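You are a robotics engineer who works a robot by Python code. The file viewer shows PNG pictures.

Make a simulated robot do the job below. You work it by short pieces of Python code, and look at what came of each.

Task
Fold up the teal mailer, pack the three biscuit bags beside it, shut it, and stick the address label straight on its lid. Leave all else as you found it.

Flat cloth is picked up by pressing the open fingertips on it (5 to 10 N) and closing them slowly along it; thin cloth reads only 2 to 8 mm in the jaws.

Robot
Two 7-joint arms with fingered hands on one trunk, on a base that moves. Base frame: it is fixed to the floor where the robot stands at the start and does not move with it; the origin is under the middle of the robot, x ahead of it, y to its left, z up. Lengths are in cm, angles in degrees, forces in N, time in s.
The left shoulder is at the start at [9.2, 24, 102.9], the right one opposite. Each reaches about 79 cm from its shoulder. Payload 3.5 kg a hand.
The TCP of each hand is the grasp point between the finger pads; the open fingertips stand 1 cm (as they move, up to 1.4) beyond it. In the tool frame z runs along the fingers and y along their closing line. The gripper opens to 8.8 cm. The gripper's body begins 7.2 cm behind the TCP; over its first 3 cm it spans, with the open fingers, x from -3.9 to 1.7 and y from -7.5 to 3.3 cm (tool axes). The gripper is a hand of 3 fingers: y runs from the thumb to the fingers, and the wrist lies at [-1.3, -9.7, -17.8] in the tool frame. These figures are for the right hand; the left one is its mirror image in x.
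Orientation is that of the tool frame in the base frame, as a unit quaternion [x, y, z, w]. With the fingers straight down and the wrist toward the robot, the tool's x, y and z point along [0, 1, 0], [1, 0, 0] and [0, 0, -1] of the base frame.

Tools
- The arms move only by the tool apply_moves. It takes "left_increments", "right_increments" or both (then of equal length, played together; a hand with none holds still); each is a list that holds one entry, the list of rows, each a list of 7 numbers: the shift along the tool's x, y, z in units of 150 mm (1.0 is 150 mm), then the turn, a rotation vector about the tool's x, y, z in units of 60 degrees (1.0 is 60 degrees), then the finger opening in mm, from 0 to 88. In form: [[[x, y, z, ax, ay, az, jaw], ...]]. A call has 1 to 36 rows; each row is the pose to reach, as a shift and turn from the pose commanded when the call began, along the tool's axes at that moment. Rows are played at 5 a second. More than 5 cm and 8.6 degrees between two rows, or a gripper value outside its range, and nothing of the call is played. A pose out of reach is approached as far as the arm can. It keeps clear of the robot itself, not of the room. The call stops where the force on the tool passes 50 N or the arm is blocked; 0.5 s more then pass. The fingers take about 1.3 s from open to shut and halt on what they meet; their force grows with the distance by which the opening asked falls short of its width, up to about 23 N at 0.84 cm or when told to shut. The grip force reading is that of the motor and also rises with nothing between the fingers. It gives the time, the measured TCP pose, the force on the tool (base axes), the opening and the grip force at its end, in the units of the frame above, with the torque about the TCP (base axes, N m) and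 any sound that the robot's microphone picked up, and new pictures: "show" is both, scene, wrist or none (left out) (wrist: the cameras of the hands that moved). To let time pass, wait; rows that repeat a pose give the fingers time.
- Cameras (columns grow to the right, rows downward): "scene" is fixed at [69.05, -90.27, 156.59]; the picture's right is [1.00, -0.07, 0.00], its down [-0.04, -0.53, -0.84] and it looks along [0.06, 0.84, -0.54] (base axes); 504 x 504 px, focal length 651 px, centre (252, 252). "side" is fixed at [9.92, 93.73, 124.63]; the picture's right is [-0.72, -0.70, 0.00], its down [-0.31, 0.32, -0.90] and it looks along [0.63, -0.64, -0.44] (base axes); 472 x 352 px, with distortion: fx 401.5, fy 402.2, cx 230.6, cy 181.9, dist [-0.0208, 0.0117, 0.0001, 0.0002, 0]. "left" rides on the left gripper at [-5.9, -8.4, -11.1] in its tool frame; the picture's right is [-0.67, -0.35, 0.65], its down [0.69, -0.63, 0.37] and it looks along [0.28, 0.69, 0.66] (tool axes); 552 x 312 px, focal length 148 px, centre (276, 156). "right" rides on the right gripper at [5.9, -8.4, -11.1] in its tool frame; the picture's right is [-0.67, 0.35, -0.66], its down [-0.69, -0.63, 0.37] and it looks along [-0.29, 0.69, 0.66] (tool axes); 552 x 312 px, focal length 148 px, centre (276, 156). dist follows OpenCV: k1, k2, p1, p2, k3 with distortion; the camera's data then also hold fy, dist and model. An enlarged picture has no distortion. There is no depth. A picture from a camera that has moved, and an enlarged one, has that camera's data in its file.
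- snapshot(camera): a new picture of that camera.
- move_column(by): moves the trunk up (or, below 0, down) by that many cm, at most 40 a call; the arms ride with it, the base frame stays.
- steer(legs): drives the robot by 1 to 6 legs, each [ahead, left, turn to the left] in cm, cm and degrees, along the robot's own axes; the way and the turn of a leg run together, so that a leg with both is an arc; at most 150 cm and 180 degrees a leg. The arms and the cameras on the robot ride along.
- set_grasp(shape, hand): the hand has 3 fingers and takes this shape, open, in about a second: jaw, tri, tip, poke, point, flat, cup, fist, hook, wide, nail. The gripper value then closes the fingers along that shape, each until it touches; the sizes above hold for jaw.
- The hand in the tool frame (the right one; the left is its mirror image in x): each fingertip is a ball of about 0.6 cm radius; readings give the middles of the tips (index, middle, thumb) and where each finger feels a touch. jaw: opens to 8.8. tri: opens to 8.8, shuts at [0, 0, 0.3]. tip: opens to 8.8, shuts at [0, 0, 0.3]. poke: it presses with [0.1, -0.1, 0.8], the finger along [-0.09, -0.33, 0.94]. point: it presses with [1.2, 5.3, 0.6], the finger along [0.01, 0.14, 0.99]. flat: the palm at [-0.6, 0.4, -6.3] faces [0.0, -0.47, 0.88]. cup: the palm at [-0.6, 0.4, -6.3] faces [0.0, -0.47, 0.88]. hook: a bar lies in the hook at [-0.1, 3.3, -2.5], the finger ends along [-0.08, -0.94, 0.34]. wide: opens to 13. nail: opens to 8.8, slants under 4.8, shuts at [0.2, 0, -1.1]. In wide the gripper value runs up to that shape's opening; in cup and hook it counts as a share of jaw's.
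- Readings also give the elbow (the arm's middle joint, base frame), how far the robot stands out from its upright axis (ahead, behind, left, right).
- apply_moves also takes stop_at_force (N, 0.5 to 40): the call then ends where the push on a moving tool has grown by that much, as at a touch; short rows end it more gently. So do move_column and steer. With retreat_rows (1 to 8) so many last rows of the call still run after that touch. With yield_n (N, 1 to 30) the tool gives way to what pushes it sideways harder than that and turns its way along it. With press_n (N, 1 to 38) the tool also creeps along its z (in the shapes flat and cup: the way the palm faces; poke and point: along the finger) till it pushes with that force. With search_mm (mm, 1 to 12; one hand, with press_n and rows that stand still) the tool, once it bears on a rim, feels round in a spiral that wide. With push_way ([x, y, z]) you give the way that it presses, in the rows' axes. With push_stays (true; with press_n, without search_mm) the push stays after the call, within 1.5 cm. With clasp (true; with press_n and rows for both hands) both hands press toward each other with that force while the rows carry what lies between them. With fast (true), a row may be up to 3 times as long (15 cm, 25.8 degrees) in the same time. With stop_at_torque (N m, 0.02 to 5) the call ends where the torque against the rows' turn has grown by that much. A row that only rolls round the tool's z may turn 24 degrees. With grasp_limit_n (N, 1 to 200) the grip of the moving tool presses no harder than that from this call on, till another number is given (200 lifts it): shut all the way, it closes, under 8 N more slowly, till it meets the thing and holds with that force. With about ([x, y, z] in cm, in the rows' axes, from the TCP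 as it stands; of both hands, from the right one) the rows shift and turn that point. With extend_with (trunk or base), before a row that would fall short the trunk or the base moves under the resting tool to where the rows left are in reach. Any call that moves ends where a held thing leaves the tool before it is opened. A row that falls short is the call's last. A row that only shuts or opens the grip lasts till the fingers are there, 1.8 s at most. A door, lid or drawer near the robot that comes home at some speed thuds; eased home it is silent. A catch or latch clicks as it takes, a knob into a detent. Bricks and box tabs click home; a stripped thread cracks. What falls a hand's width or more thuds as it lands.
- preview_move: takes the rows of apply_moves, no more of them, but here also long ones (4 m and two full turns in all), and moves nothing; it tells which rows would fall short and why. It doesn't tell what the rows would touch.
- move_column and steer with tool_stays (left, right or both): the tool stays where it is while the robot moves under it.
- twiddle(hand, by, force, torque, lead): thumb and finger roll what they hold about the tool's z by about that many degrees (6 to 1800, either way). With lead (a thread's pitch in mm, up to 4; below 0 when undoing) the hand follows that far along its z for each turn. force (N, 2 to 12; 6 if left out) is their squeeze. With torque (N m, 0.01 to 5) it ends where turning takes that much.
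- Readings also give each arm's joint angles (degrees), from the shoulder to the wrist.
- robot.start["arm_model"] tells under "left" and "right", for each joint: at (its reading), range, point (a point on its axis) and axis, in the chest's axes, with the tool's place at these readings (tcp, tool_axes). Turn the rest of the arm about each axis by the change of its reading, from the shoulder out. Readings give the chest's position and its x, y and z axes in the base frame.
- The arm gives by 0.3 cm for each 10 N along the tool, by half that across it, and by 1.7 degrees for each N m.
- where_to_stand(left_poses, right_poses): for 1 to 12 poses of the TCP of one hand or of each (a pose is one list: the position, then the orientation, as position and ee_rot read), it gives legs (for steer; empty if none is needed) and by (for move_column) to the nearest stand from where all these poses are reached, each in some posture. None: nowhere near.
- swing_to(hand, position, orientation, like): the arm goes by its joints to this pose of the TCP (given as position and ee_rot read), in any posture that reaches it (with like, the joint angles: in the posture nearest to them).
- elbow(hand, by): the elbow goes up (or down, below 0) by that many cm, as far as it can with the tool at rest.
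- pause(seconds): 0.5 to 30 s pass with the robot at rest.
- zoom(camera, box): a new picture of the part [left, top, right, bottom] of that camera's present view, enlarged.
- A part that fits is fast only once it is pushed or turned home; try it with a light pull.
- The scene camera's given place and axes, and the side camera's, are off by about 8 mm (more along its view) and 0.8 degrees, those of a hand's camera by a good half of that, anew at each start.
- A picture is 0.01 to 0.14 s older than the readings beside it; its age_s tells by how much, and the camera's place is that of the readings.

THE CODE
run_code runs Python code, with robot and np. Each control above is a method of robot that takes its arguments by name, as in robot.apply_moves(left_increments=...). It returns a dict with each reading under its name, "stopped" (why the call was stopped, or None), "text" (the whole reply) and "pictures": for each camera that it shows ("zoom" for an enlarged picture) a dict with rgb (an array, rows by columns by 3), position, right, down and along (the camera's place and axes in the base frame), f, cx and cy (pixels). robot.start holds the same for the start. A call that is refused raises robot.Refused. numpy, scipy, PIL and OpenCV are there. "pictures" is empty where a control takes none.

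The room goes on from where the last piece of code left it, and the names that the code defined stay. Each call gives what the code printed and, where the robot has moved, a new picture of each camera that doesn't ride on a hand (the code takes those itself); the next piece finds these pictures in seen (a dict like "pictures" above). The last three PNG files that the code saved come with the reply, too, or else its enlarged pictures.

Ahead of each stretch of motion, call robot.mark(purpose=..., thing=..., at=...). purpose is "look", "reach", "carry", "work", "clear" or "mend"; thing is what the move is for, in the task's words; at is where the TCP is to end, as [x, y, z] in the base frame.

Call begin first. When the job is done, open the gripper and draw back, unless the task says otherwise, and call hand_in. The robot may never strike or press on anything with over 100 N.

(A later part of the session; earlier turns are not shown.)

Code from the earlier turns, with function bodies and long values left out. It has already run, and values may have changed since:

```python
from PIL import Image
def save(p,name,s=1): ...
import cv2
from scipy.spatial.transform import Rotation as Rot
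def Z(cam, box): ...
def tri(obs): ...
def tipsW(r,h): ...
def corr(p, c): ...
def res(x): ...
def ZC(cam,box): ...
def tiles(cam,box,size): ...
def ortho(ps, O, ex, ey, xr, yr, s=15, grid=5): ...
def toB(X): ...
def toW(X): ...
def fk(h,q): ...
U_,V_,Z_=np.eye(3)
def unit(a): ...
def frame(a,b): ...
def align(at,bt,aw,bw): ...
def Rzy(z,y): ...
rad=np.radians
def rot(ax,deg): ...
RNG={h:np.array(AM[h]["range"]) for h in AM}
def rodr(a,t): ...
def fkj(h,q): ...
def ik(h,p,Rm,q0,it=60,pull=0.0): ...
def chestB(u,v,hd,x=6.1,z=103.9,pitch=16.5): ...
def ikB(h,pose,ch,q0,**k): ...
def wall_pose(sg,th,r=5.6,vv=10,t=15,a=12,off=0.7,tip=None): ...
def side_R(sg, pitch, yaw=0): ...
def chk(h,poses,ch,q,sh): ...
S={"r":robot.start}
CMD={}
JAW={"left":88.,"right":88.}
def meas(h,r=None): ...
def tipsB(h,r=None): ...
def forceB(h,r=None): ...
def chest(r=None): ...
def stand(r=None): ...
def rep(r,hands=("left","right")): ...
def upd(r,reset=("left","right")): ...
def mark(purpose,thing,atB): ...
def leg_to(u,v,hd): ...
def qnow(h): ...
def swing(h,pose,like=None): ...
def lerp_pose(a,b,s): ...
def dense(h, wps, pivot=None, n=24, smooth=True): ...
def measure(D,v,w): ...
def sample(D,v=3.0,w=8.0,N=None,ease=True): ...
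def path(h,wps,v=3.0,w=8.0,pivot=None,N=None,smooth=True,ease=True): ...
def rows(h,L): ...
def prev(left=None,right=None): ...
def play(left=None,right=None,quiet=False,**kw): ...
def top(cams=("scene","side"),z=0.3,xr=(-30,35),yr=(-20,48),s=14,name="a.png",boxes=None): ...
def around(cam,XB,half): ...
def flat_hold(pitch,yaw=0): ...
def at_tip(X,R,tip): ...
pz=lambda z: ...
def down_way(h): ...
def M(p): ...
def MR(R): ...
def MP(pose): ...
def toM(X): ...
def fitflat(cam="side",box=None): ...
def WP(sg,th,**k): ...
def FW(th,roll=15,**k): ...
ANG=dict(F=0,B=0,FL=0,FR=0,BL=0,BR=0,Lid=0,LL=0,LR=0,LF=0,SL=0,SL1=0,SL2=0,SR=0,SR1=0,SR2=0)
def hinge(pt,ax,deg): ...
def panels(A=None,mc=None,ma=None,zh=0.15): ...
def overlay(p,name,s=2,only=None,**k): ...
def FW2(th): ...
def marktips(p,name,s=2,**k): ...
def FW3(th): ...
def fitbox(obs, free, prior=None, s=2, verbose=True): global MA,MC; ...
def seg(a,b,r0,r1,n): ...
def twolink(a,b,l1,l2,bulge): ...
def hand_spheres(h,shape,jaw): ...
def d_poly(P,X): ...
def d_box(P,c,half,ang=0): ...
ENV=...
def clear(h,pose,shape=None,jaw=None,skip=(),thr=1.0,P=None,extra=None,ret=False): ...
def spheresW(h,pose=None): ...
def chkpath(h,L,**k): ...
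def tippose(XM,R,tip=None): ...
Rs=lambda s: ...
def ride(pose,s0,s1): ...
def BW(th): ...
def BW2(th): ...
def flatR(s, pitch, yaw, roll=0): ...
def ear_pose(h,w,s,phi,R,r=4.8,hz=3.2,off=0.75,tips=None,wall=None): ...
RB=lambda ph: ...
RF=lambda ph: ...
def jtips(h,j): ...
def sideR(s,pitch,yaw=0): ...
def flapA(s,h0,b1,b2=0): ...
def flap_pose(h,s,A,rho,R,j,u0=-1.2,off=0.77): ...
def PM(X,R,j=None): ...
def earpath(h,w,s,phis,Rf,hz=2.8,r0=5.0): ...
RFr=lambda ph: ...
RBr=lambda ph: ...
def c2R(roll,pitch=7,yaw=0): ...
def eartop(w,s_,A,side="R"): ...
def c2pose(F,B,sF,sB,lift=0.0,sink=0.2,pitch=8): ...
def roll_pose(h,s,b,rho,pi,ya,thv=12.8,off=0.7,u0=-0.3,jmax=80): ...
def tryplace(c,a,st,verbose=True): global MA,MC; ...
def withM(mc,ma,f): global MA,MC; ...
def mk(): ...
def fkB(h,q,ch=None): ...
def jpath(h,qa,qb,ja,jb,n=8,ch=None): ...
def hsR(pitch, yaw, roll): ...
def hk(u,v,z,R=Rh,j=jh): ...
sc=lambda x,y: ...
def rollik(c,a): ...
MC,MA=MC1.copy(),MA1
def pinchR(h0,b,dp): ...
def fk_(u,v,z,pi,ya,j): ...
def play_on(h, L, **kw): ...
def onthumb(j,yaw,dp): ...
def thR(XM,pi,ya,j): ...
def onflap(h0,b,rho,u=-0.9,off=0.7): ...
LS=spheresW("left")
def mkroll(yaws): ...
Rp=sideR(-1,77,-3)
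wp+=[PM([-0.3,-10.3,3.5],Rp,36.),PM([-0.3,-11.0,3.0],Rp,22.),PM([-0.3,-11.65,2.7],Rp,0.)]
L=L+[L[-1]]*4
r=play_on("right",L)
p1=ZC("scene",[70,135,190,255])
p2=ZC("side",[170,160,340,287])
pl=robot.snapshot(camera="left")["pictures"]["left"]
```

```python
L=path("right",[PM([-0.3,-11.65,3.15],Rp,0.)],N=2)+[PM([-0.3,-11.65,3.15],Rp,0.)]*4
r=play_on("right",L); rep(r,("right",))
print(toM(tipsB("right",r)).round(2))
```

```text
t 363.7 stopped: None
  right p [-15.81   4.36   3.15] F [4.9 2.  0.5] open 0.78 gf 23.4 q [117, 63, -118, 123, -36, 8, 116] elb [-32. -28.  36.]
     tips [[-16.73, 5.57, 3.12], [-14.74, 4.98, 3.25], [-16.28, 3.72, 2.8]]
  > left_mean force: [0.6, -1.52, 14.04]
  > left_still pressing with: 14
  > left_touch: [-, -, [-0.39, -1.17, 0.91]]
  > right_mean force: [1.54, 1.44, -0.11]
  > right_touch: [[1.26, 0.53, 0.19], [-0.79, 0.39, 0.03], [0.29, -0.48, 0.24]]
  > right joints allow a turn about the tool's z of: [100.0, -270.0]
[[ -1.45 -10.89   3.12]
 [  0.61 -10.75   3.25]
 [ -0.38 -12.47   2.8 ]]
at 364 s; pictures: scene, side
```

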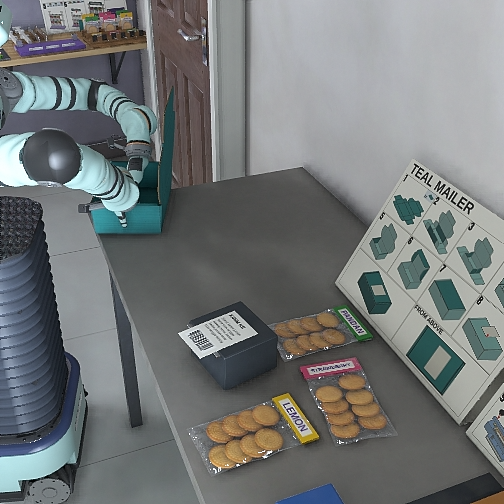

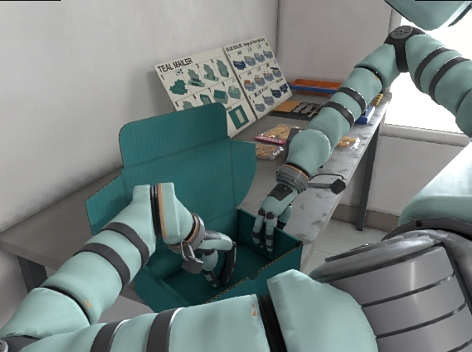

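```python
p,R=CMD["right"]; Rp=sideR(-1,75,-2)
tgt=PM([-0.3,-11.6,2.2],Rp,0.)
mark("work","mailer's right wall tabs",PM([-0.3,-11.6,1.2],Rp)[0])
L=[(p,Rp,0.)]*18
r=play(right=L,press_n=26,push_way=down_way("right"),grasp_limit_n=11)
print(toM(tipsB("right",r)).round(2))
p2=ZC("side",[220,200,320,275]); Image.fromarray(cv2.resize(p2["rgb"],None,fx=2,fy=2,interpolation=cv2.INTER_CUBIC)).save("b.png")
```

```text
t 367.8 stopped: None
  right p [-16.06   4.41   1.74] F [ 0.  -1.7 24.4] open 1.22 gf 11.8 q [113, 63, -116, 122, -36, 6, 115] elb [-32. -28.  34.]
     tips [[-16.16, 5.57, 1.71], [-14.76, 4.98, 1.82], [-16.4, 3.79, 1.44]]
  > left_mean force: [0.22, 0.55, 14.1]
  > left_still pressing with: 14
  > left_touch: [-, -, [-0.33, -1.15, 1.01]]
  > right_mean force: [-1.26, -3.23, 21.31]
  > right_touch: [[0.86, 1.96, -5.44], [-0.9, 0.62, -0.02], [0.07, -0.39, 0.24]]
  > right joints allow a turn about the tool's z of: [100.0, -260.0]
  > heard: click, click
[[ -0.92 -10.69   1.71]
 [  0.6  -10.75   1.82]
 [ -0.52 -12.45   1.44]]
at 368 s; pictures: scene, side, b.png
```

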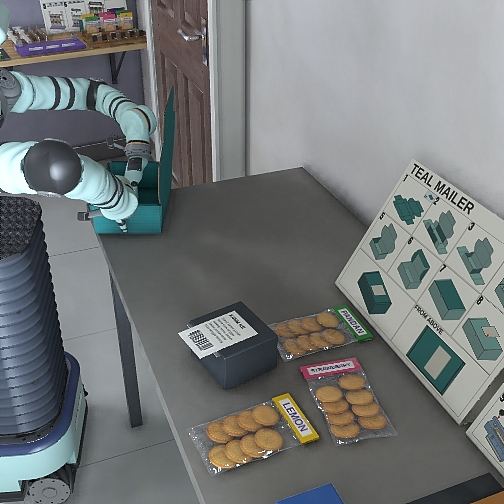

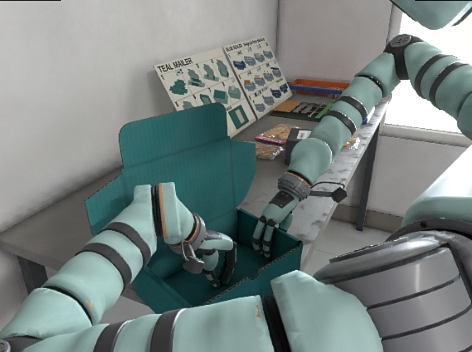

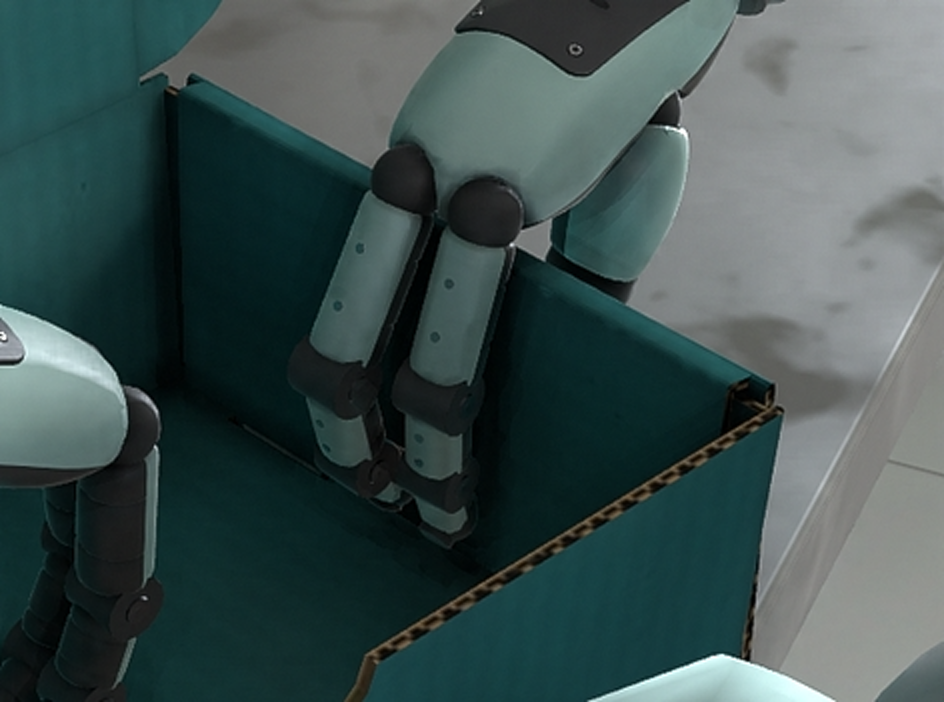

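```python
p,R=CMD["right"]
r=play(right=[(p,R,0.)]*8,press_n=36,push_way=down_way("right"),grasp_limit_n=7)
print(toM(tipsB("right",r)).round(2))
p2=ZC("side",[220,200,320,275]); Image.fromarray(cv2.resize(p2["rgb"],None,fx=2,fy=2,interpolation=cv2.INTER_CUBIC)).save("b.png")
pl=Z("left",[220,40,340,160]); Image.fromarray(cv2.resize(pl["rgb"],None,fx=2,fy=2)).save("c.png")
```

```text
t 369.5 stopped: None
  right p [-15.99   4.37   1.04] F [-1.9 -1.2 34.5] open 1.07 gf 7.0 q [112, 62, -116, 122, -36, 6, 114] elb [-31. -28.  34.]
     tips [[-16.11, 5.43, 1.01], [-14.75, 4.99, 1.06], [-16.37, 3.62, 0.78]]
  > left_mean force: [0.46, 0.3, 13.39]
  > left_still pressing with: 14
  > left_touch: [-, -, [-0.28, -1.09, 0.93]]
  > right_mean force: [-0.61, -0.39, 30.46]
  > right_touch: [[0.96, 2.03, -5.95], -, [0.09, -0.59, 0.4]]
  > right joints allow a turn about the tool's z of: [100.0, -260.0]
[[ -0.83 -10.81   1.01]
 [  0.6  -10.74   1.06]
 [ -0.44 -12.59   0.78]]
at 370 s; pictures: scene, side, b.png, c.png
```

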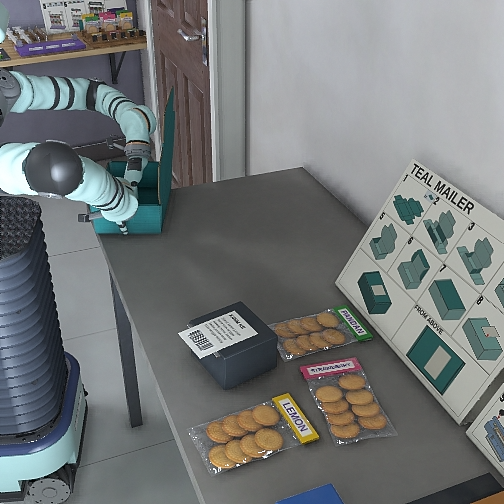

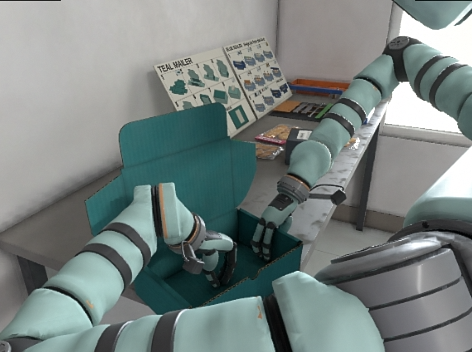

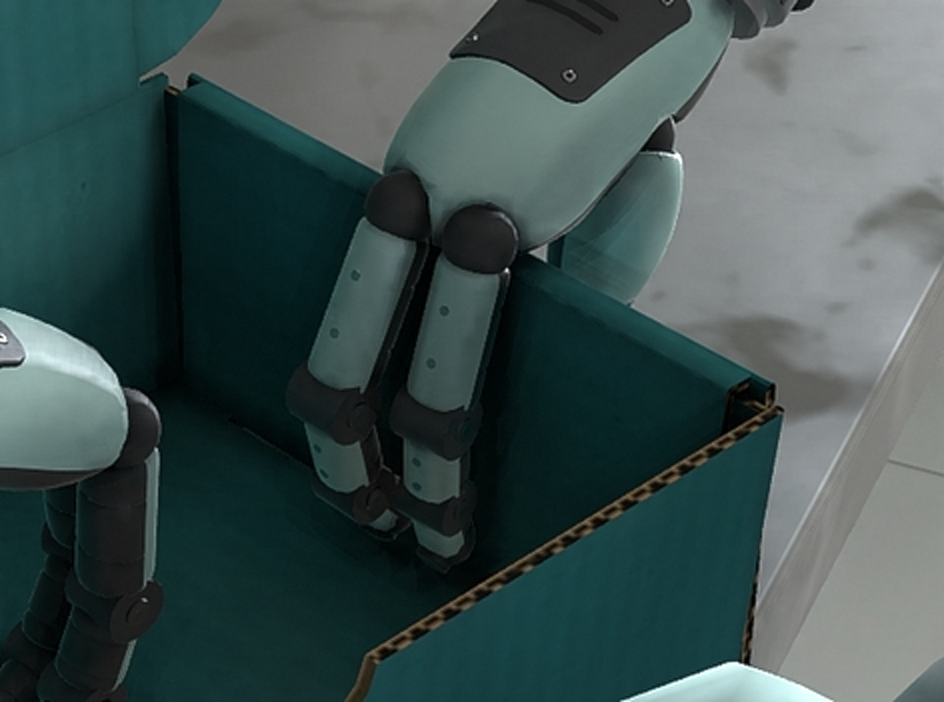

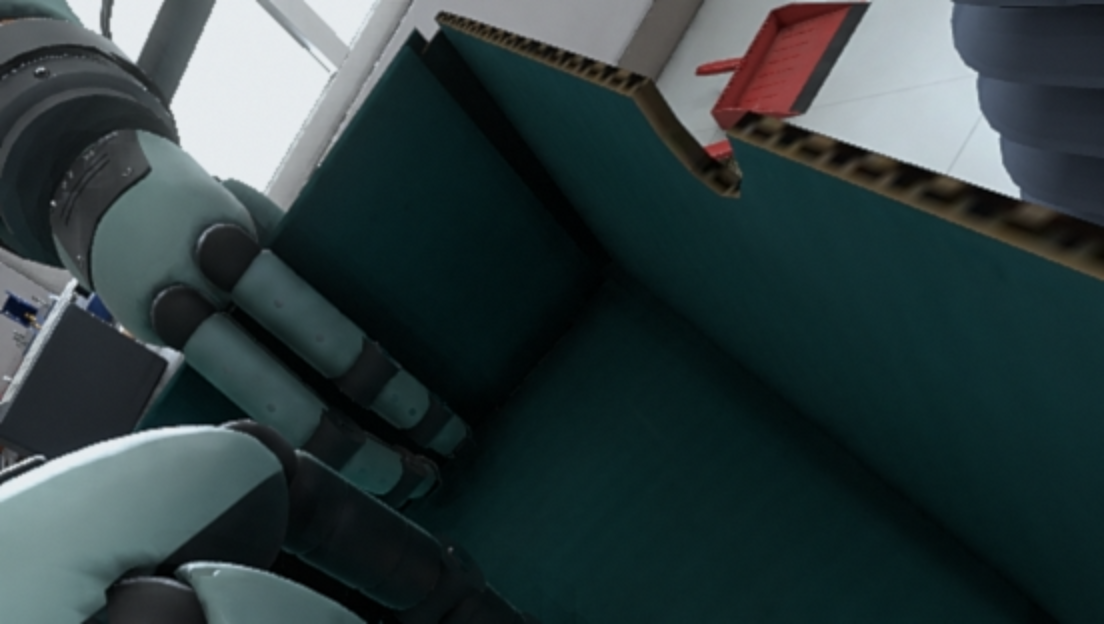

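```python
ANG.update(SR=90,SR1=88,SR2=92)
for h in ("left","right"): print(h,[j["range"] for j in robot.start["arm_model"][h]["joints"]] if "joints" in robot.start["arm_model"][h] else robot.start["arm_model"][h].keys())
print(ENV)
print(chest()[0],chest()[1].as_euler("ZYX",degrees=True),stand())
print([l for l in S["r"]["text"].split("\n") if l.startswith(("stands","trunk","robot x"))])
```

```text
left dict_keys(['at', 'range', 'point', 'axis', 'slides', 'tcp', 'tool_axes'])
right dict_keys(['at', 'range', 'point', 'axis', 'slides', 'tcp', 'tool_axes'])
{'table': ([9.05, -77.2, -1.5], [30.3, 100, 1.5], 1.0), 'leg': ([-19, 19.3, -40], [1.8, 1.8, 38], 0), 'printer': ([-7.6, -46.6, 3.75], [6, 6, 3.75], 12.7), 'label': ([-14.5, -48, 7.5], [2, 3.9, 0.1], 12.7), 'wall': ([48, 0, 0], [10, 200, 200], 1.0)}
[-50.96636142  17.81490532  26.14      ] [-15.02262946  16.03146869  -0.01827864] [-56.23994336  19.41163119 -14.94118558]
['trunk travel left (down, up): [-12.7, 32.7]', 'robot x, y, heading: [5.76, 47.28, 1.8]', 'stands out: [51.7, 24.5, 50.3, 47.0]']
at 370 s; pictures: none, as the robot has not moved
```

```python
pa=ZC("scene",[265,285,385,405]); pb=ZC("scene",[290,345,400,455]); pc=ZC("scene",[185,365,325,504])
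for p,n in ((pa,"a"),(pb,"b"),(pc,"c")): Image.fromarray(cv2.resize(p["rgb"],None,fx=2,fy=2,interpolation=cv2.INTER_CUBIC)).save(n+".png")
```

```text
at 370 s; pictures: a.png, b.png, c.png
```

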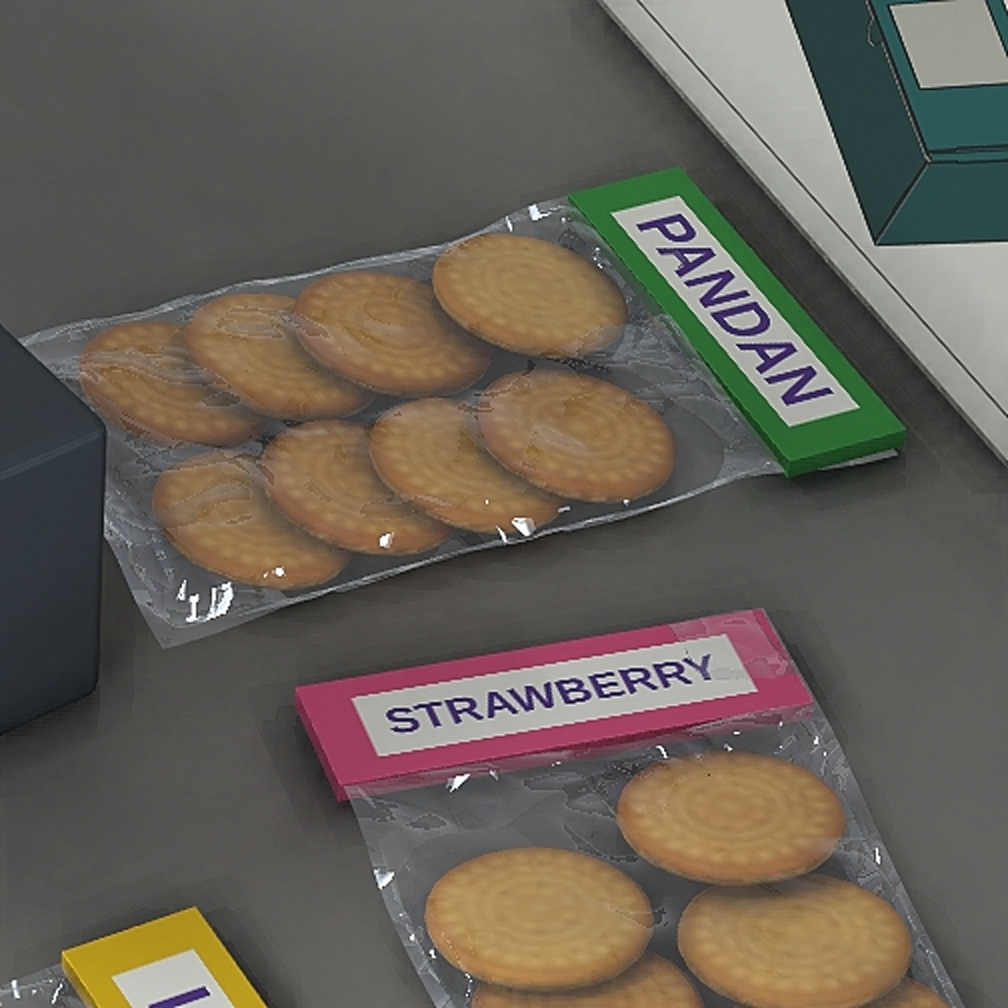

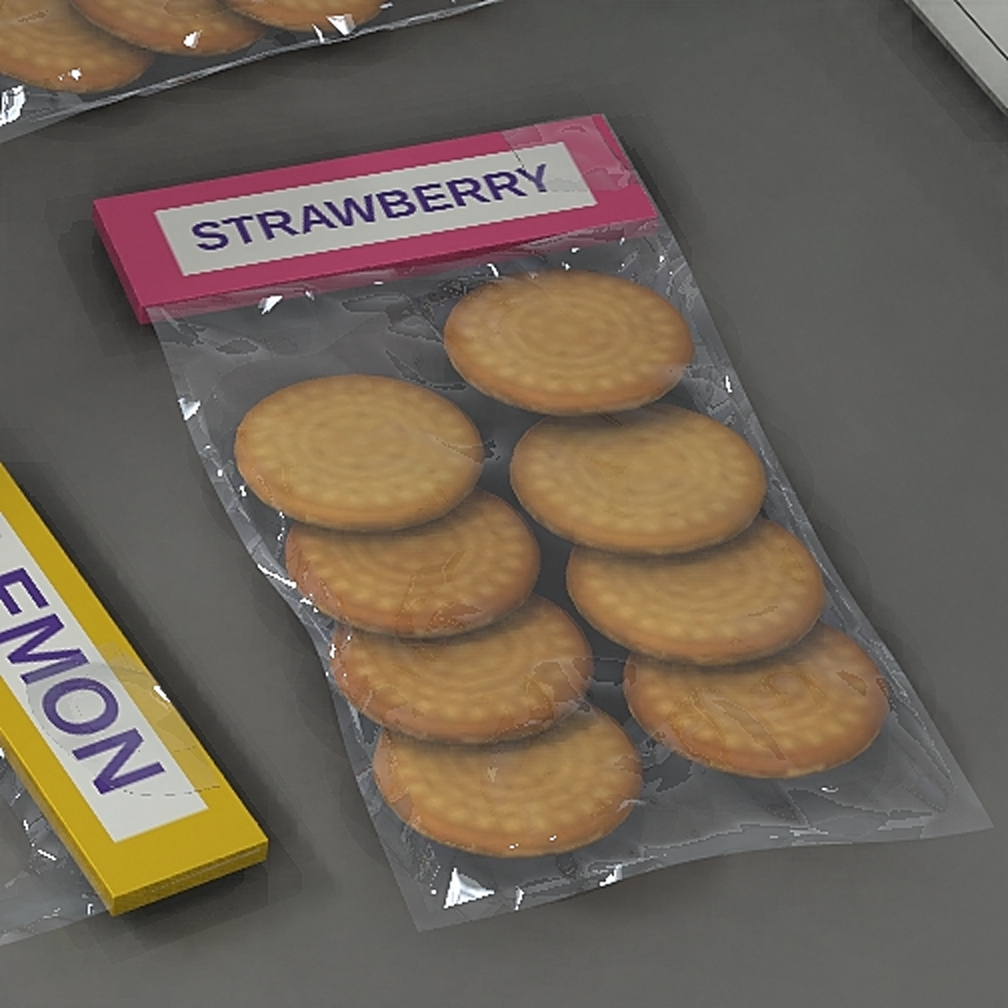

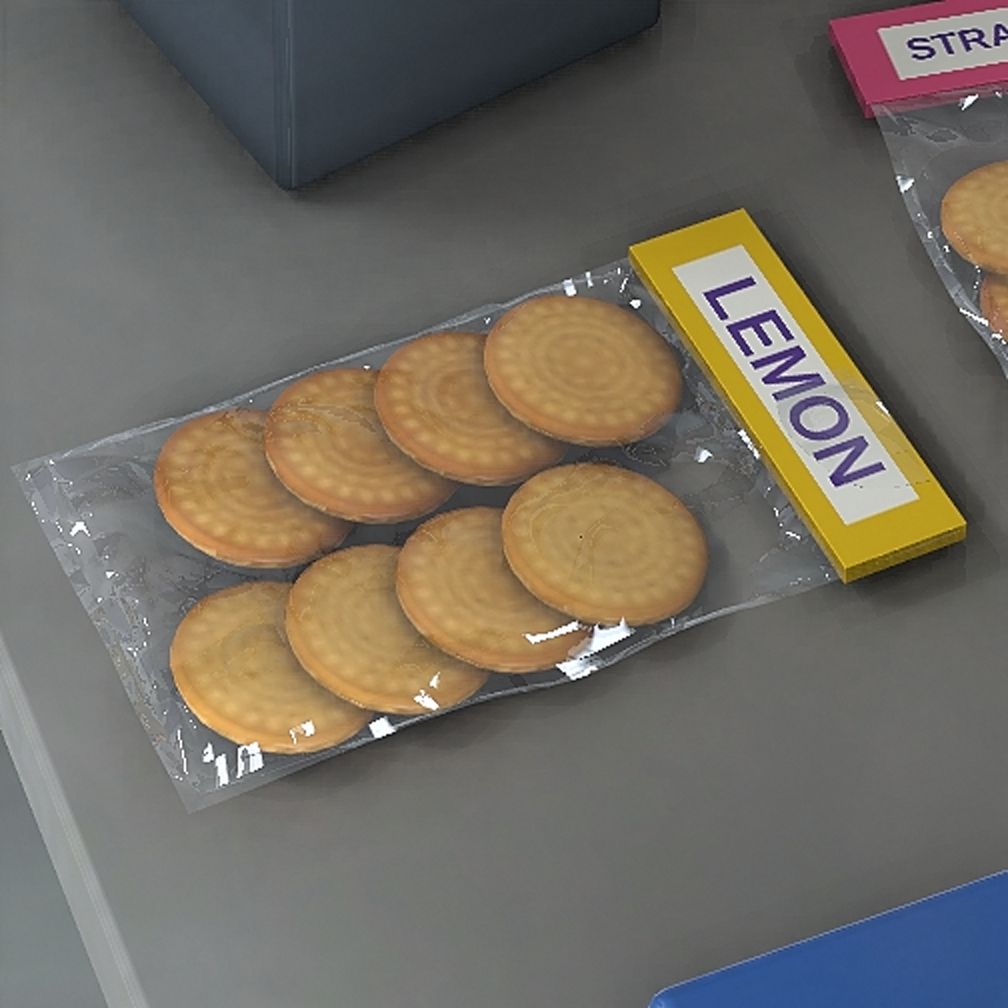

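```python
print(RNG)
def lidP(E,a,v,w,Bk=None):
    Bk=ANG["B"] if Bk is None else Bk
    H=np.array([7.6+7.25*np.cos(rad(Bk)),0,0.15+7.25*np.sin(rad(Bk))]); e=rad(E)
    return H+a*np.array([-np.cos(e),0,np.sin(e)])+w*np.array([-np.sin(e),0,-np.cos(e)])+v*V_
def lidA(E,phs=0,phf=0,Bk=None):
    Bk=ANG["B"] if Bk is None else Bk
    return dict(ANG,B=Bk,Lid=180-E-Bk,LL=phs,LR=phs,LF=phf)
def sflap(s,E,phi,a,ww,n,Bk=None):
    f=rad(phi); return lidP(E,a,s*(10.9+ww*np.cos(f)+n*np.sin(f)),ww*np.sin(f)-n*np.cos(f),Bk)
HN={1:"left",-1:"right"}
def side_pose(s,E,phi,sig,pi,at,wt,gap=0.,Bk=None,Eh=None,jaw=None):
    h=HN[s]; R=MR(rot(V_,(E if Eh is None else Eh)-90)*side_R(s,pi,phi-90+sig))
    th=M(sflap(s,E,phi,at,wt,0.77+gap,Bk)); no=M(sflap(s,E,phi,at,wt,1.77+gap,Bk))-th
    for j in np.arange(0,88.1,0.5):
        T=R.apply(jtips(h,j)); 
        if ((T[2]-T[:2])@no).min()>=1.54+2*gap: break
    return (th-T[2],R,float(j if jaw is None else jaw))
def bseq(s,pi=70):
    return [side_pose(s,97,0,52,pi,9.8,5.0,gap=0.5),side_pose(s,97,0,60,pi,9.8,5.2),side_pose(s,96,25,58,pi,9.8,5.2),side_pose(s,95,50,52,pi,9.8,5.0),side_pose(s,95,75,32,pi,10,4.3),side_pose(s,95,95,8,pi,10.5,3.6),
            side_pose(s,70,95,8,pi,10.5,3.6,Bk=88),side_pose(s,50,93,8,pi,10.5,3.6,Bk=90),side_pose(s,35,92,8,pi,10.5,3.6,Bk=90)]
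def ikseq(h,seq,ch,q0,n=4):
    q=np.array(q0,float); out=[]
    q,e,J=ikB(h,seq[0][:2],ch,q,it=200,pull=0.15); out.append((q,e,J[3]))
    for a,b in zip(seq[:-1],seq[1:]):
        for t in np.linspace(0,1,n+1)[1:]:
            ps=lerp_pose(a,b,t); q,e,J=ikB(h,ps[:2],ch,q,pull=0.03)
        out.append((q,e,J[3]))
    return out
def show(out):
    for k,(q,e,E_) in enumerate(out): print("   ",k,np.round(q).astype(int),"e",round(e,2),"elb",E_.round(0))
def study():
    for D in (44,50):
        ch=chestB(MC[0]-D,MC[1],0)
        for s,q0 in ((-1,[80,60,-80,110,-40,30,110]),(1,[68,60,-54,117,-105,69,130])):
            print("D",D,HN[s]); show(ikseq(HN[s],bseq(s),ch,q0))
withM(np.array([-6.,-14,0]),0.,study)
```

```text
{'left': array([[ -66.,  170.],
       [ -23.,  147.],
       [-147.,  147.],
       [   2.,  144.],
       [-164.,  164.],
       [-164.,  164.],
       [-172.,  172.]]), 'right': array([[ -66.,  170.],
       [ -23.,  147.],
       [-147.,  147.],
       [   2.,  144.],
       [-164.,  164.],
       [-164.,  164.],
       [-172.,  172.]])}
D 44 right
    0 [103  54 -78  62 -65 124  47] e 0.0 elb [-11. -51.  30.]
    1 [100  59 -74  69 -60 113  60] e 0.0 elb [-12. -53.  29.]
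    2 [ 94  73 -68  93 -52  78  94] e 0.0 elb [-17. -59.  30.]
    3 [ 95  83 -69 111 -55  52 124] e 0.0 elb [-21. -62.  32.]
    4 [ 98  84 -73 116 -59  44 137] e 0.0 elb [-21. -62.  33.]
    5 [ 99  81 -72 113 -57  47 131] e 0.0 elb [-20. -61.  32.]
    6 [ 99  94 -79 138 -86  18 154] e 0.0 elb [-26. -64.  34.]
    7 [  28   57   -6  144 -129   58  132] e 3.71 elb [-30. -62.   9.]
    8 [  11   39   -3  144 -135   59  101] e 6.27 elb [-38. -57.   1.]
D 44 left
    0 [ 96  53 -64  62 -76 129  50] e 0.0 elb [-11.  23.  27.]
    1 [ 94  58 -63  69 -69 116  63] e 0.0 elb [-12.  25.  27.]
    2 [ 87  71 -57  92 -60  82  97] e 0.0 elb [-17.  31.  27.]
    3 [ 86  81 -58 110 -61  56 127] e 0.0 elb [-21.  34.  30.]
    4 [ 90  83 -63 116 -65  48 139] e 0.0 elb [-21.  34.  31.]
    5 [ 92  80 -64 113 -62  50 133] e 0.0 elb [-20.  33.  31.]
    6 [ 90  94 -69 138 -86  21 153] e 0.0 elb [-26.  36.  32.]
    7 [  28   58   -6  144 -127   56  132] e 3.6 elb [-30.  34.   9.]
    8 [  11   39   -3  144 -134   58  101] e 6.11 elb [-38.  29.   1.]
D 50 right
    0 [ 130  -22 -147   15 -135  164 -172] e 61.62 elb [-24. -14.  28.]
    1 [  80  -14  -11   16  -76  164 -172] e 59.5 elb [-21. -23.  13.]
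    2 [  90   46  -43   50  -89  110 -172] e 38.91 elb [-16. -49.  24.]
    3 [  77   59  -33   88  -89   83 -172] e 23.62 elb [-21. -57.  22.]
    4 [  77   62  -36   96  -89   74 -172] e 19.23 elb [-22. -58.  22.]
    5 [  79   59  -36   92  -89   78 -172] e 21.17 elb [-20. -56.  22.]
    6 [  72   78  -43  123  -90   40 -172] e 17.05 elb [-27. -63.  25.]
    7 [  81   90  -71  139 -152   11 -165] e 0.0 elb [-31. -65.  30.]
    8 [  45   81  -42  142 -164   17 -172] e 4.57 elb [-34. -66.  20.]
D 50 left
    0 [ 128  -23 -147   11 -136  164 -172] e 63.17 elb [-25. -14.  27.]
    1 [  81  -12  -16   16  -83  164 -172] e 60.79 elb [-21.  -5.  13.]
    2 [  90   46  -43   50  -89  110 -172] e 39.11 elb [-16.  21.  24.]
    3 [  76   59  -33   88  -89   83 -172] e 23.8 elb [-21.  28.  22.]
    4 [  76   62  -35   96  -89   74 -172] e 19.42 elb [-22.  30.  22.]
    5 [  78   59  -35   92  -89   78 -172] e 21.35 elb [-21.  28.  22.]
    6 [  70   78  -42  122  -90   41 -172] e 17.41 elb [-28.  35.  25.]
    7 [  80   90  -71  138 -151   10 -166] e 0.0 elb [-31.  37.  30.]
    8 [  44   81  -42  141 -164   16 -172] e 4.43 elb [-34.  38.  21.]
at 370 s; pictures: none, as the robot has not moved
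```

```python
def fflap(E,phi,rho,v,n,Bk=90):
    f=rad(phi); return lidP(E,14.9+rho*np.cos(f)+n*np.sin(f),v,rho*np.sin(f)-n*np.cos(f),Bk)
def two_pt(h,TH,FM,zhint):
    # thumb tip at TH, middle of the two finger tips at FM (M frame); z as near zhint as may be
    d=np.linalg.norm(FM-TH); j=float(np.clip((d-1.27)*10,0,88)); T=jtips(h,j); dt=T[:2].mean(0)-T[2]
    y=(FM-TH)/d; z=np.asarray(zhint,float); z=z-y*(z@y); z/=np.linalg.norm(z)
    R=MR(Rzy(z,y)*align(dt/np.linalg.norm(dt),np.array([0,1.,0])))
    return (M(TH)-R.apply(T[2]),R,j)
def bseq(s,pi=65):
    return [(97,0,side_pose(s,97,0,52,pi,9.8,5.0,gap=0.5,Eh=82)),(97,0,side_pose(s,97,0,60,pi,9.8,5.2,Eh=82)),(96,25,side_pose(s,96,25,58,pi,9.8,5.2,Eh=83)),(95,50,side_pose(s,95,50,52,pi,9.8,5.0,Eh=84)),(95,75,side_pose(s,95,75,32,pi,10,4.3,Eh=84)),(95,95,side_pose(s,95,95,8,pi,10.5,3.6,Eh=84)),
            (70,95,side_pose(s,70,95,8,pi,10.5,3.6,Bk=88,Eh=70)),(50,93,side_pose(s,50,93,8,pi,10.5,3.6,Bk=90,Eh=58)),(35,92,side_pose(s,35,92,8,pi,10.5,3.6,Bk=90,Eh=48))]
def study():
    for D in (46,50):
        ch=chestB(MC[0]-D,MC[1],0)
        for s,q0 in ((-1,[80,60,-80,110,-40,30,110]),):
            print("D",D,HN[s]); sq=bseq(s); show(ikseq(HN[s],[x[2] for x in sq],ch,q0))
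    for E,ph,ps in sq: print(E,ph,ps[2],clear("right",ps,P=panels(lidA(E,ph,0,Bk=None if E>80 else 90)),thr=0.4))
withM(np.array([-6.,-14,0]),0.,study)
```

```text
D 46 right
    0 [103  57 -76  65 -65 116  43] e 0.0 elb [-14. -52.  30.]
    1 [ 99  62 -71  71 -60 105  54] e 0.0 elb [-15. -55.  29.]
    2 [ 90  76 -64  95 -49  70  85] e 0.0 elb [-20. -60.  29.]
    3 [ 89  85 -65 113 -49  41 113] e 0.0 elb [-24. -63.  31.]
    4 [ 94  86 -71 118 -54  31 127] e 0.0 elb [-25. -63.  32.]
    5 [ 95  83 -71 115 -52  35 121] e 0.0 elb [-23. -62.  32.]
    6 [ 94  92 -77 134 -59  14 126] e 0.0 elb [-27. -64.  33.]
    7 [ 105   95 -100  143  -59   -5  116] e 0.0 elb [-29. -65.  34.]
    8 [ 68  94 -69 144 -33 -10  74] e 1.69 elb [-30. -66.  28.]
D 50 right
    0 [107  47 -81  43 -71 130  28] e 0.0 elb [-15. -47.  30.]
    1 [103  53 -75  54 -65 115  44] e 0.0 elb [-17. -50.  30.]
    2 [ 92  69 -65  83 -52  77  81] e 0.0 elb [-22. -58.  28.]
    3 [ 90  79 -65 102 -51  46 109] e 0.0 elb [-26. -61.  30.]
    4 [ 93  81 -70 108 -53  36 121] e 0.0 elb [-26. -62.  31.]
    5 [ 95  78 -70 105 -51  41 116] e 0.0 elb [-25. -61.  31.]
    6 [ 91  87 -72 124 -55  19 118] e 0.0 elb [-29. -63.  31.]
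    7 [ 87  91 -78 134 -56   3 110] e 0.0 elb [-31. -64.  31.]
    8 [ 77  90 -77 138 -55  -7  97] e 0.0 elb [-31. -65.  29.]
97 0 37.0 {}
97 0 29.0 {'LR': ('thumb', -0.1)}
96 25 27.5 {'LR': ('thumbtip', 0.0)}
95 50 23.5 {'LR': ('thumbtip', -0.0)}
95 75 12.5 {'LR': ('thumbtip', -0.0)}
95 95 6.0 {'LR': ('thumbtip', 0.0)}
70 95 5.5 {'LR': ('thumbtip', -0.0)}
50 93 5.5 {'LR': ('thumbtip', -0.0)}
35 92 5.5 {'Lid': ('middle', 0.2), 'LF': ('middle', -0.1), 'LR': ('thumbtip', 0.0)}
at 370 s; pictures: none, as the robot has not moved
```

```python
pl=robot.snapshot(camera="left")["pictures"]["left"]
def ray(p,x,y): 
    d=np.array(p["along"])+np.array(p["right"])*(x-p["cx"])/p["f"]+np.array(p["down"])*(y-p["cy"])/p["f"]; return np.array(p["position"]),d
for n,(x,y) in {"dustpan a":(340,41),"dustpan b":(333,58),"dustpan c":(313,62),"handle":(309,53),"bin":(328,20)}.items():
    o,d=ray(pl,x,y); X=o-d*o[2]/d[2]; print(n,toB(X).round(0))
def gpose(c,ang,z,lean=0,j=125.):
    # y (thumb to fingers) along direction ang in B; lean tips the wrist toward the robot
    y=np.array([np.cos(rad(ang)),np.sin(rad(ang)),0]); R=rot(V_,-lean)*Rzy([0,0,-1],y)
    return (np.array([c[0],c[1],z]),R,j)
ch=chestB(-53,-14,0)
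for n,ps in {"pandan y=-v":gpose((9,-44.6),-90,0.3),"pandan y=+v":gpose((9,-44.6),90,0.3),"straw":gpose((7,-63.5),-7,0.3),"lemon y=+v":gpose((-11,-63.5),94,0.3),"lemon y=-v":gpose((-11,-63.5),-86,0.3),"box":gpose((-5,-14),0,1),"box hi":gpose((-5,-14),0,12)}.items():
    best=[]
    for q0 in ([80,60,-80,110,-40,30,110],[60,30,-30,80,0,60,0],[60,20,-20,70,20,60,-90],[60,40,-40,80,-20,60,60]):
        q,e,J=ikB("right",ps[:2],ch,q0,it=200,pull=0.15); best.append((round(e,1),np.round(q).astype(int).tolist()))
    print(n,sorted(best)[:2])
```

```text
dustpan a [-137.  -91.  -78.]
dustpan b [-117.  -87.  -78.]
dustpan c [-117. -113.  -78.]
handle [-132. -130.  -78.]
bin [-177. -132.  -78.]
pandan y=-v [(np.float64(0.0), [64, 1, 21, 76, 6, -145, 126]), (np.float64(0.0), [80, -17, 59, 77, 62, 108, -156])]
pandan y=+v [(np.float64(0.0), [71, 57, -42, 56, 140, -103, -50]), (np.float64(0.0), [85, 63, -77, 56, -72, 87, 66])]
straw [(np.float64(0.0), [35, 66, -3, 84, -146, 77, 172]), (np.float64(0.0), [39, 78, -22, 84, 84, -63, 38])]
lemon y=+v [(np.float64(0.0), [-50, 139, 3, 73, -13, 86, 11]), (np.float64(0.0), [43, 100, -51, 80, -65, 93, 40])]
lemon y=-v [(np.float64(0.0), [15, 87, -9, 120, 95, -127, 165]), (np.float64(0.0), [60, -9, 66, 122, -22, -108, 45])]
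box [(np.float64(0.0), [35, -23, -21, 115, 12, -129, 60]), (np.float64(0.0), [35, -23, -20, 115, 12, -128, 60])]
box hi [(np.float64(0.0), [113, 42, -79, 120, 99, -111, 139]), (np.float64(0.0), [145, 39, -113, 120, 96, -71, 134])]
at 370 s; pictures: none, as the robot has not moved
```

```python
def ray(p,x,y): 
    d=np.array(p["along"])+np.array(p["right"])*(x-p["cx"])/p["f"]+np.array(p["down"])*(y-p["cy"])/p["f"]; return np.array(p["position"]),d/np.linalg.norm(d)
upd(S["r"])
pL,RL=CMD["left"]; pR,RR=CMD["right"]
wl=[(pL+[0,0,5],RL,4.),PM([0,3,11.5],sideR(1,82,0),12.)]
LL_=path("left",wl,v=2.2,w=5)
LR_=path("right",[(pR+[0,0,1.15],RR,0.)],N=4)
chkpath("left",LL_[1:],thr=0.8); print(len(LL_))
mark("clear","mailer",wl[-1][0])
r=play(left=LL_,right=LR_,grasp_limit_n=16)
print(toM(meas("right",r)[0]),toM(tipsB("right",r)).round(2))
```

```text
6
OFF right 0.93 0.5
t 371.7 stopped: None
  left p [-10.37  17.93  10.78] F [-0.1 -0.7 -0.2] open 1.09 gf 0.1 q [69, 67, -42, 118, -90, 76, 123] elb [-14.  56.  22.]
     tips [[-11.23, 16.94, 10.66], [-9.97, 16.44, 10.63], [-10.02, 19.03, 10.26]]
  right p [-15.93   4.21   1.28] F [-2.1 -1.2  7.7] open 0.96 gf 15.8 q [112, 63, -116, 123, -36, 6, 114] elb [-31. -29.  33.]
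     tips [[-16.07, 5.32, 1.18], [-14.73, 4.97, 1.23], [-16.22, 3.59, 1.01]]
  > right_touch: [[0.49, 0.57, 0.12], [-0.82, 0.59, 0.17], [0.14, -0.27, 0.18]]
  > left joints allow a turn about the tool's z of: [320.0, -30.0]
  > right joints allow a turn about the tool's z of: [100.0, -260.0]
[ -0.22876003 -11.89034103   1.28      ] [[ -0.74 -10.89   1.18]
 [  0.63 -10.75   1.23]
 [ -0.28 -12.57   1.01]]
at 372 s; pictures: scene, side
```

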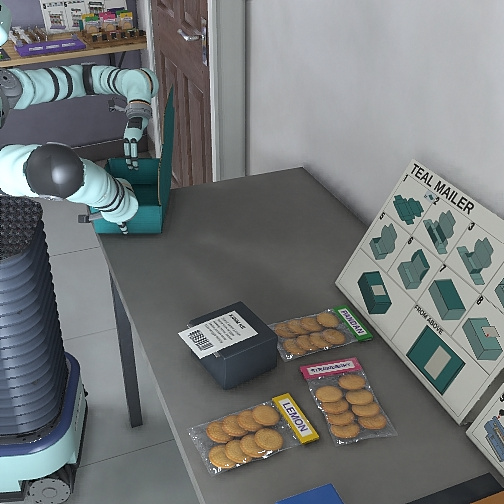

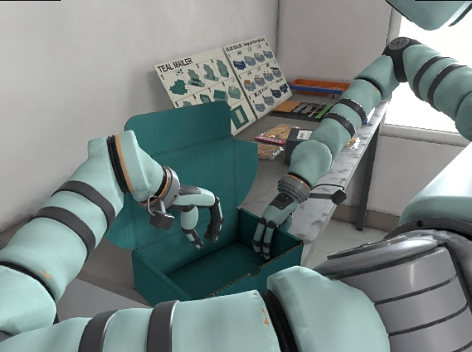

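```python
upd(S["r"])
s0=stand(); MCn=np.array([s0[0]+48*np.cos(rad(s0[2])),s0[1]+48*np.sin(rad(s0[2])),0]); MAn=s0[2]
def moved(pose,mc,ma): 
    Rz=rot(Z_,ma-MA); return (mc+Rz.apply(pose[0]-MC),Rz*pose[1])+tuple(pose[2:])
pR,RR=CMD["right"]; tR=moved((pR+[0,0,0.5],RR,0.),MCn,MAn)
LR_=path("right",[(pR+[0,0,0.45]+(tR[0]-pR)*0.05,RR,0.),tR],N=10)
parkL=withM(MCn,MAn,lambda: PM([1,22,17],sideR(1,65,-5),37.))
LL_=path("left",[parkL],N=10)
for i in range(0,10,3):
    t=(i+1)/10; c=clear("left",LL_[i],P=panels(mc=MC+(MCn-MC)*t,ma=MA+(MAn-MA)*t),thr=2); print(i,c)
prev(left=LL_,right=LR_)
mark("carry","mailer",tR[0])
r=play(left=LL_,right=LR_)
MC,MA=MCn.copy(),MAn
p1=ZC("scene",[70,80,250,260]); overlay(p1,"a.png")
```

```text
0 {}
3 {}
6 {}
9 {}
every row is in reach
left fingertips at the last pose, as now bent (base frame): [[53.4, 69.7, 95.3], [54.8, 69.6, 95.3], [54.1, 71.9, 94.3]]
right fingertips at the last pose, as now bent (base frame): [[53.2, 38.0, 79.3], [54.6, 38.1, 79.3], [53.7, 36.4, 79.1]]
t 374.8 stopped: None
  left p [-3.12 28.16 17.1 ] F [ 0.5 -0.   0.3] open 3.52 gf 0.2 q [58, 78, -26, 98, -65, 89, 88] elb [-18.  61.  23.]
     tips [[-4.31, 26.22, 17.8], [-3.06, 25.74, 17.85], [-2.27, 30.16, 15.75]]
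  right p [-13.18  -4.25   1.35] F [-0.5  0.6  0.2] open 0.9 gf 15.8 q [99, 73, -101, 110, -38, 35, 90] elb [-36. -33.  30.]
     tips [[-13.42, -3.16, 1.26], [-11.97, -3.34, 1.32], [-13.41, -4.89, 1.07]]
  > right_touch: [[0.53, 0.69, 0.17], [-0.94, 0.67, 0.2], [0.07, -0.34, 0.21]]
  > left joints allow a turn about the tool's z of: [290.0, -60.0]
  > right joints allow a turn about the tool's z of: [120.0, -260.0]
at 375 s; pictures: scene, side, a.png
```

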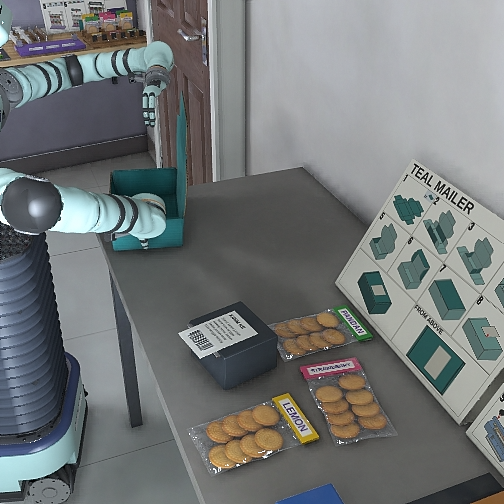

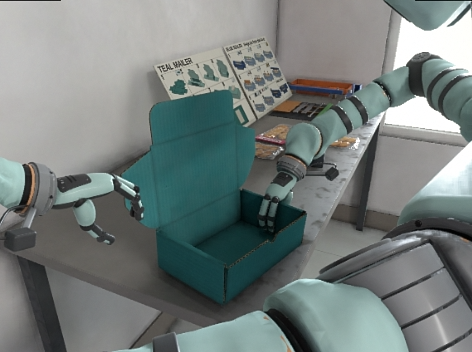

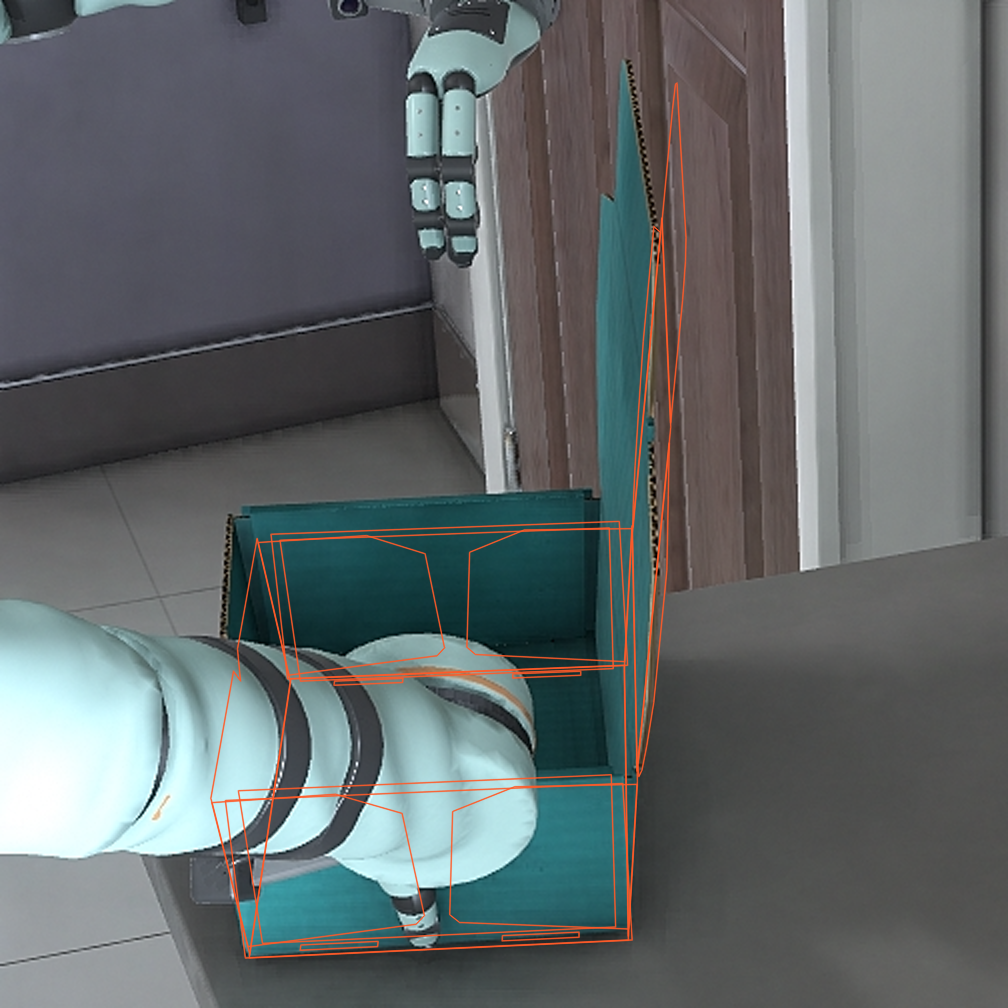

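```python
s0=stand(); goal=np.array([-53,-12.5,0.]); lg=leg_to(*goal); print(lg)
pr_=ride(CMD["right"],s0,goal); print(clear("right",pr_+(0.,),P={},thr=3))
mark("carry","mailer",pr_[0])
r=robot.steer(legs=[lg]); upd(r); rep(r); s1=stand(); print(s1)
MC=ride((MC,Rot.identity()),s0,s1)[0]; MA=MA+s1[2]-s0[2]; print(MC,MA)
p1=ZC("scene",[90,130,290,330]); overlay(p1,"a.png"); p2=ZC("side",[150,70,330,250]); overlay(p2,"b.png")
```

```text
[7.4, -31.3, 14.9]
{'table': ('thumbtip', 0.7)}
t 377.4 stopped: None
  left p [-3.89  9.21 17.09] F [ 0.4 -0.1 -0.4] open 3.52 gf 0.1 q [57, 78, -26, 98, -65, 89, 89] elb [-27.  37.  23.]
     tips [[-4.55, 7.03, 17.79], [-3.22, 6.89, 17.84], [-3.58, 11.36, 15.74]]
  right p [ -5.59 -24.63   1.33] F [ 0.2 -0.7 -0.8] open 0.9 gf 16.2 q [98, 73, -101, 110, -38, 36, 89] elb [-20. -58.  30.]
     tips [[-6.11, -23.64, 1.24], [-4.66, -23.44, 1.3], [-5.67, -25.28, 0.93]]
  > right_touch: [[0.48, 0.66, 0.24], [-0.9, 0.73, 0.2], [0.11, -0.32, 0.19]]
[-53.10842352 -12.77459076  -0.24118558]
[ -5.10884879 -12.97664532   0.        ] -0.24118558153823955
at 377 s; pictures: scene, side, a.png, b.png
```

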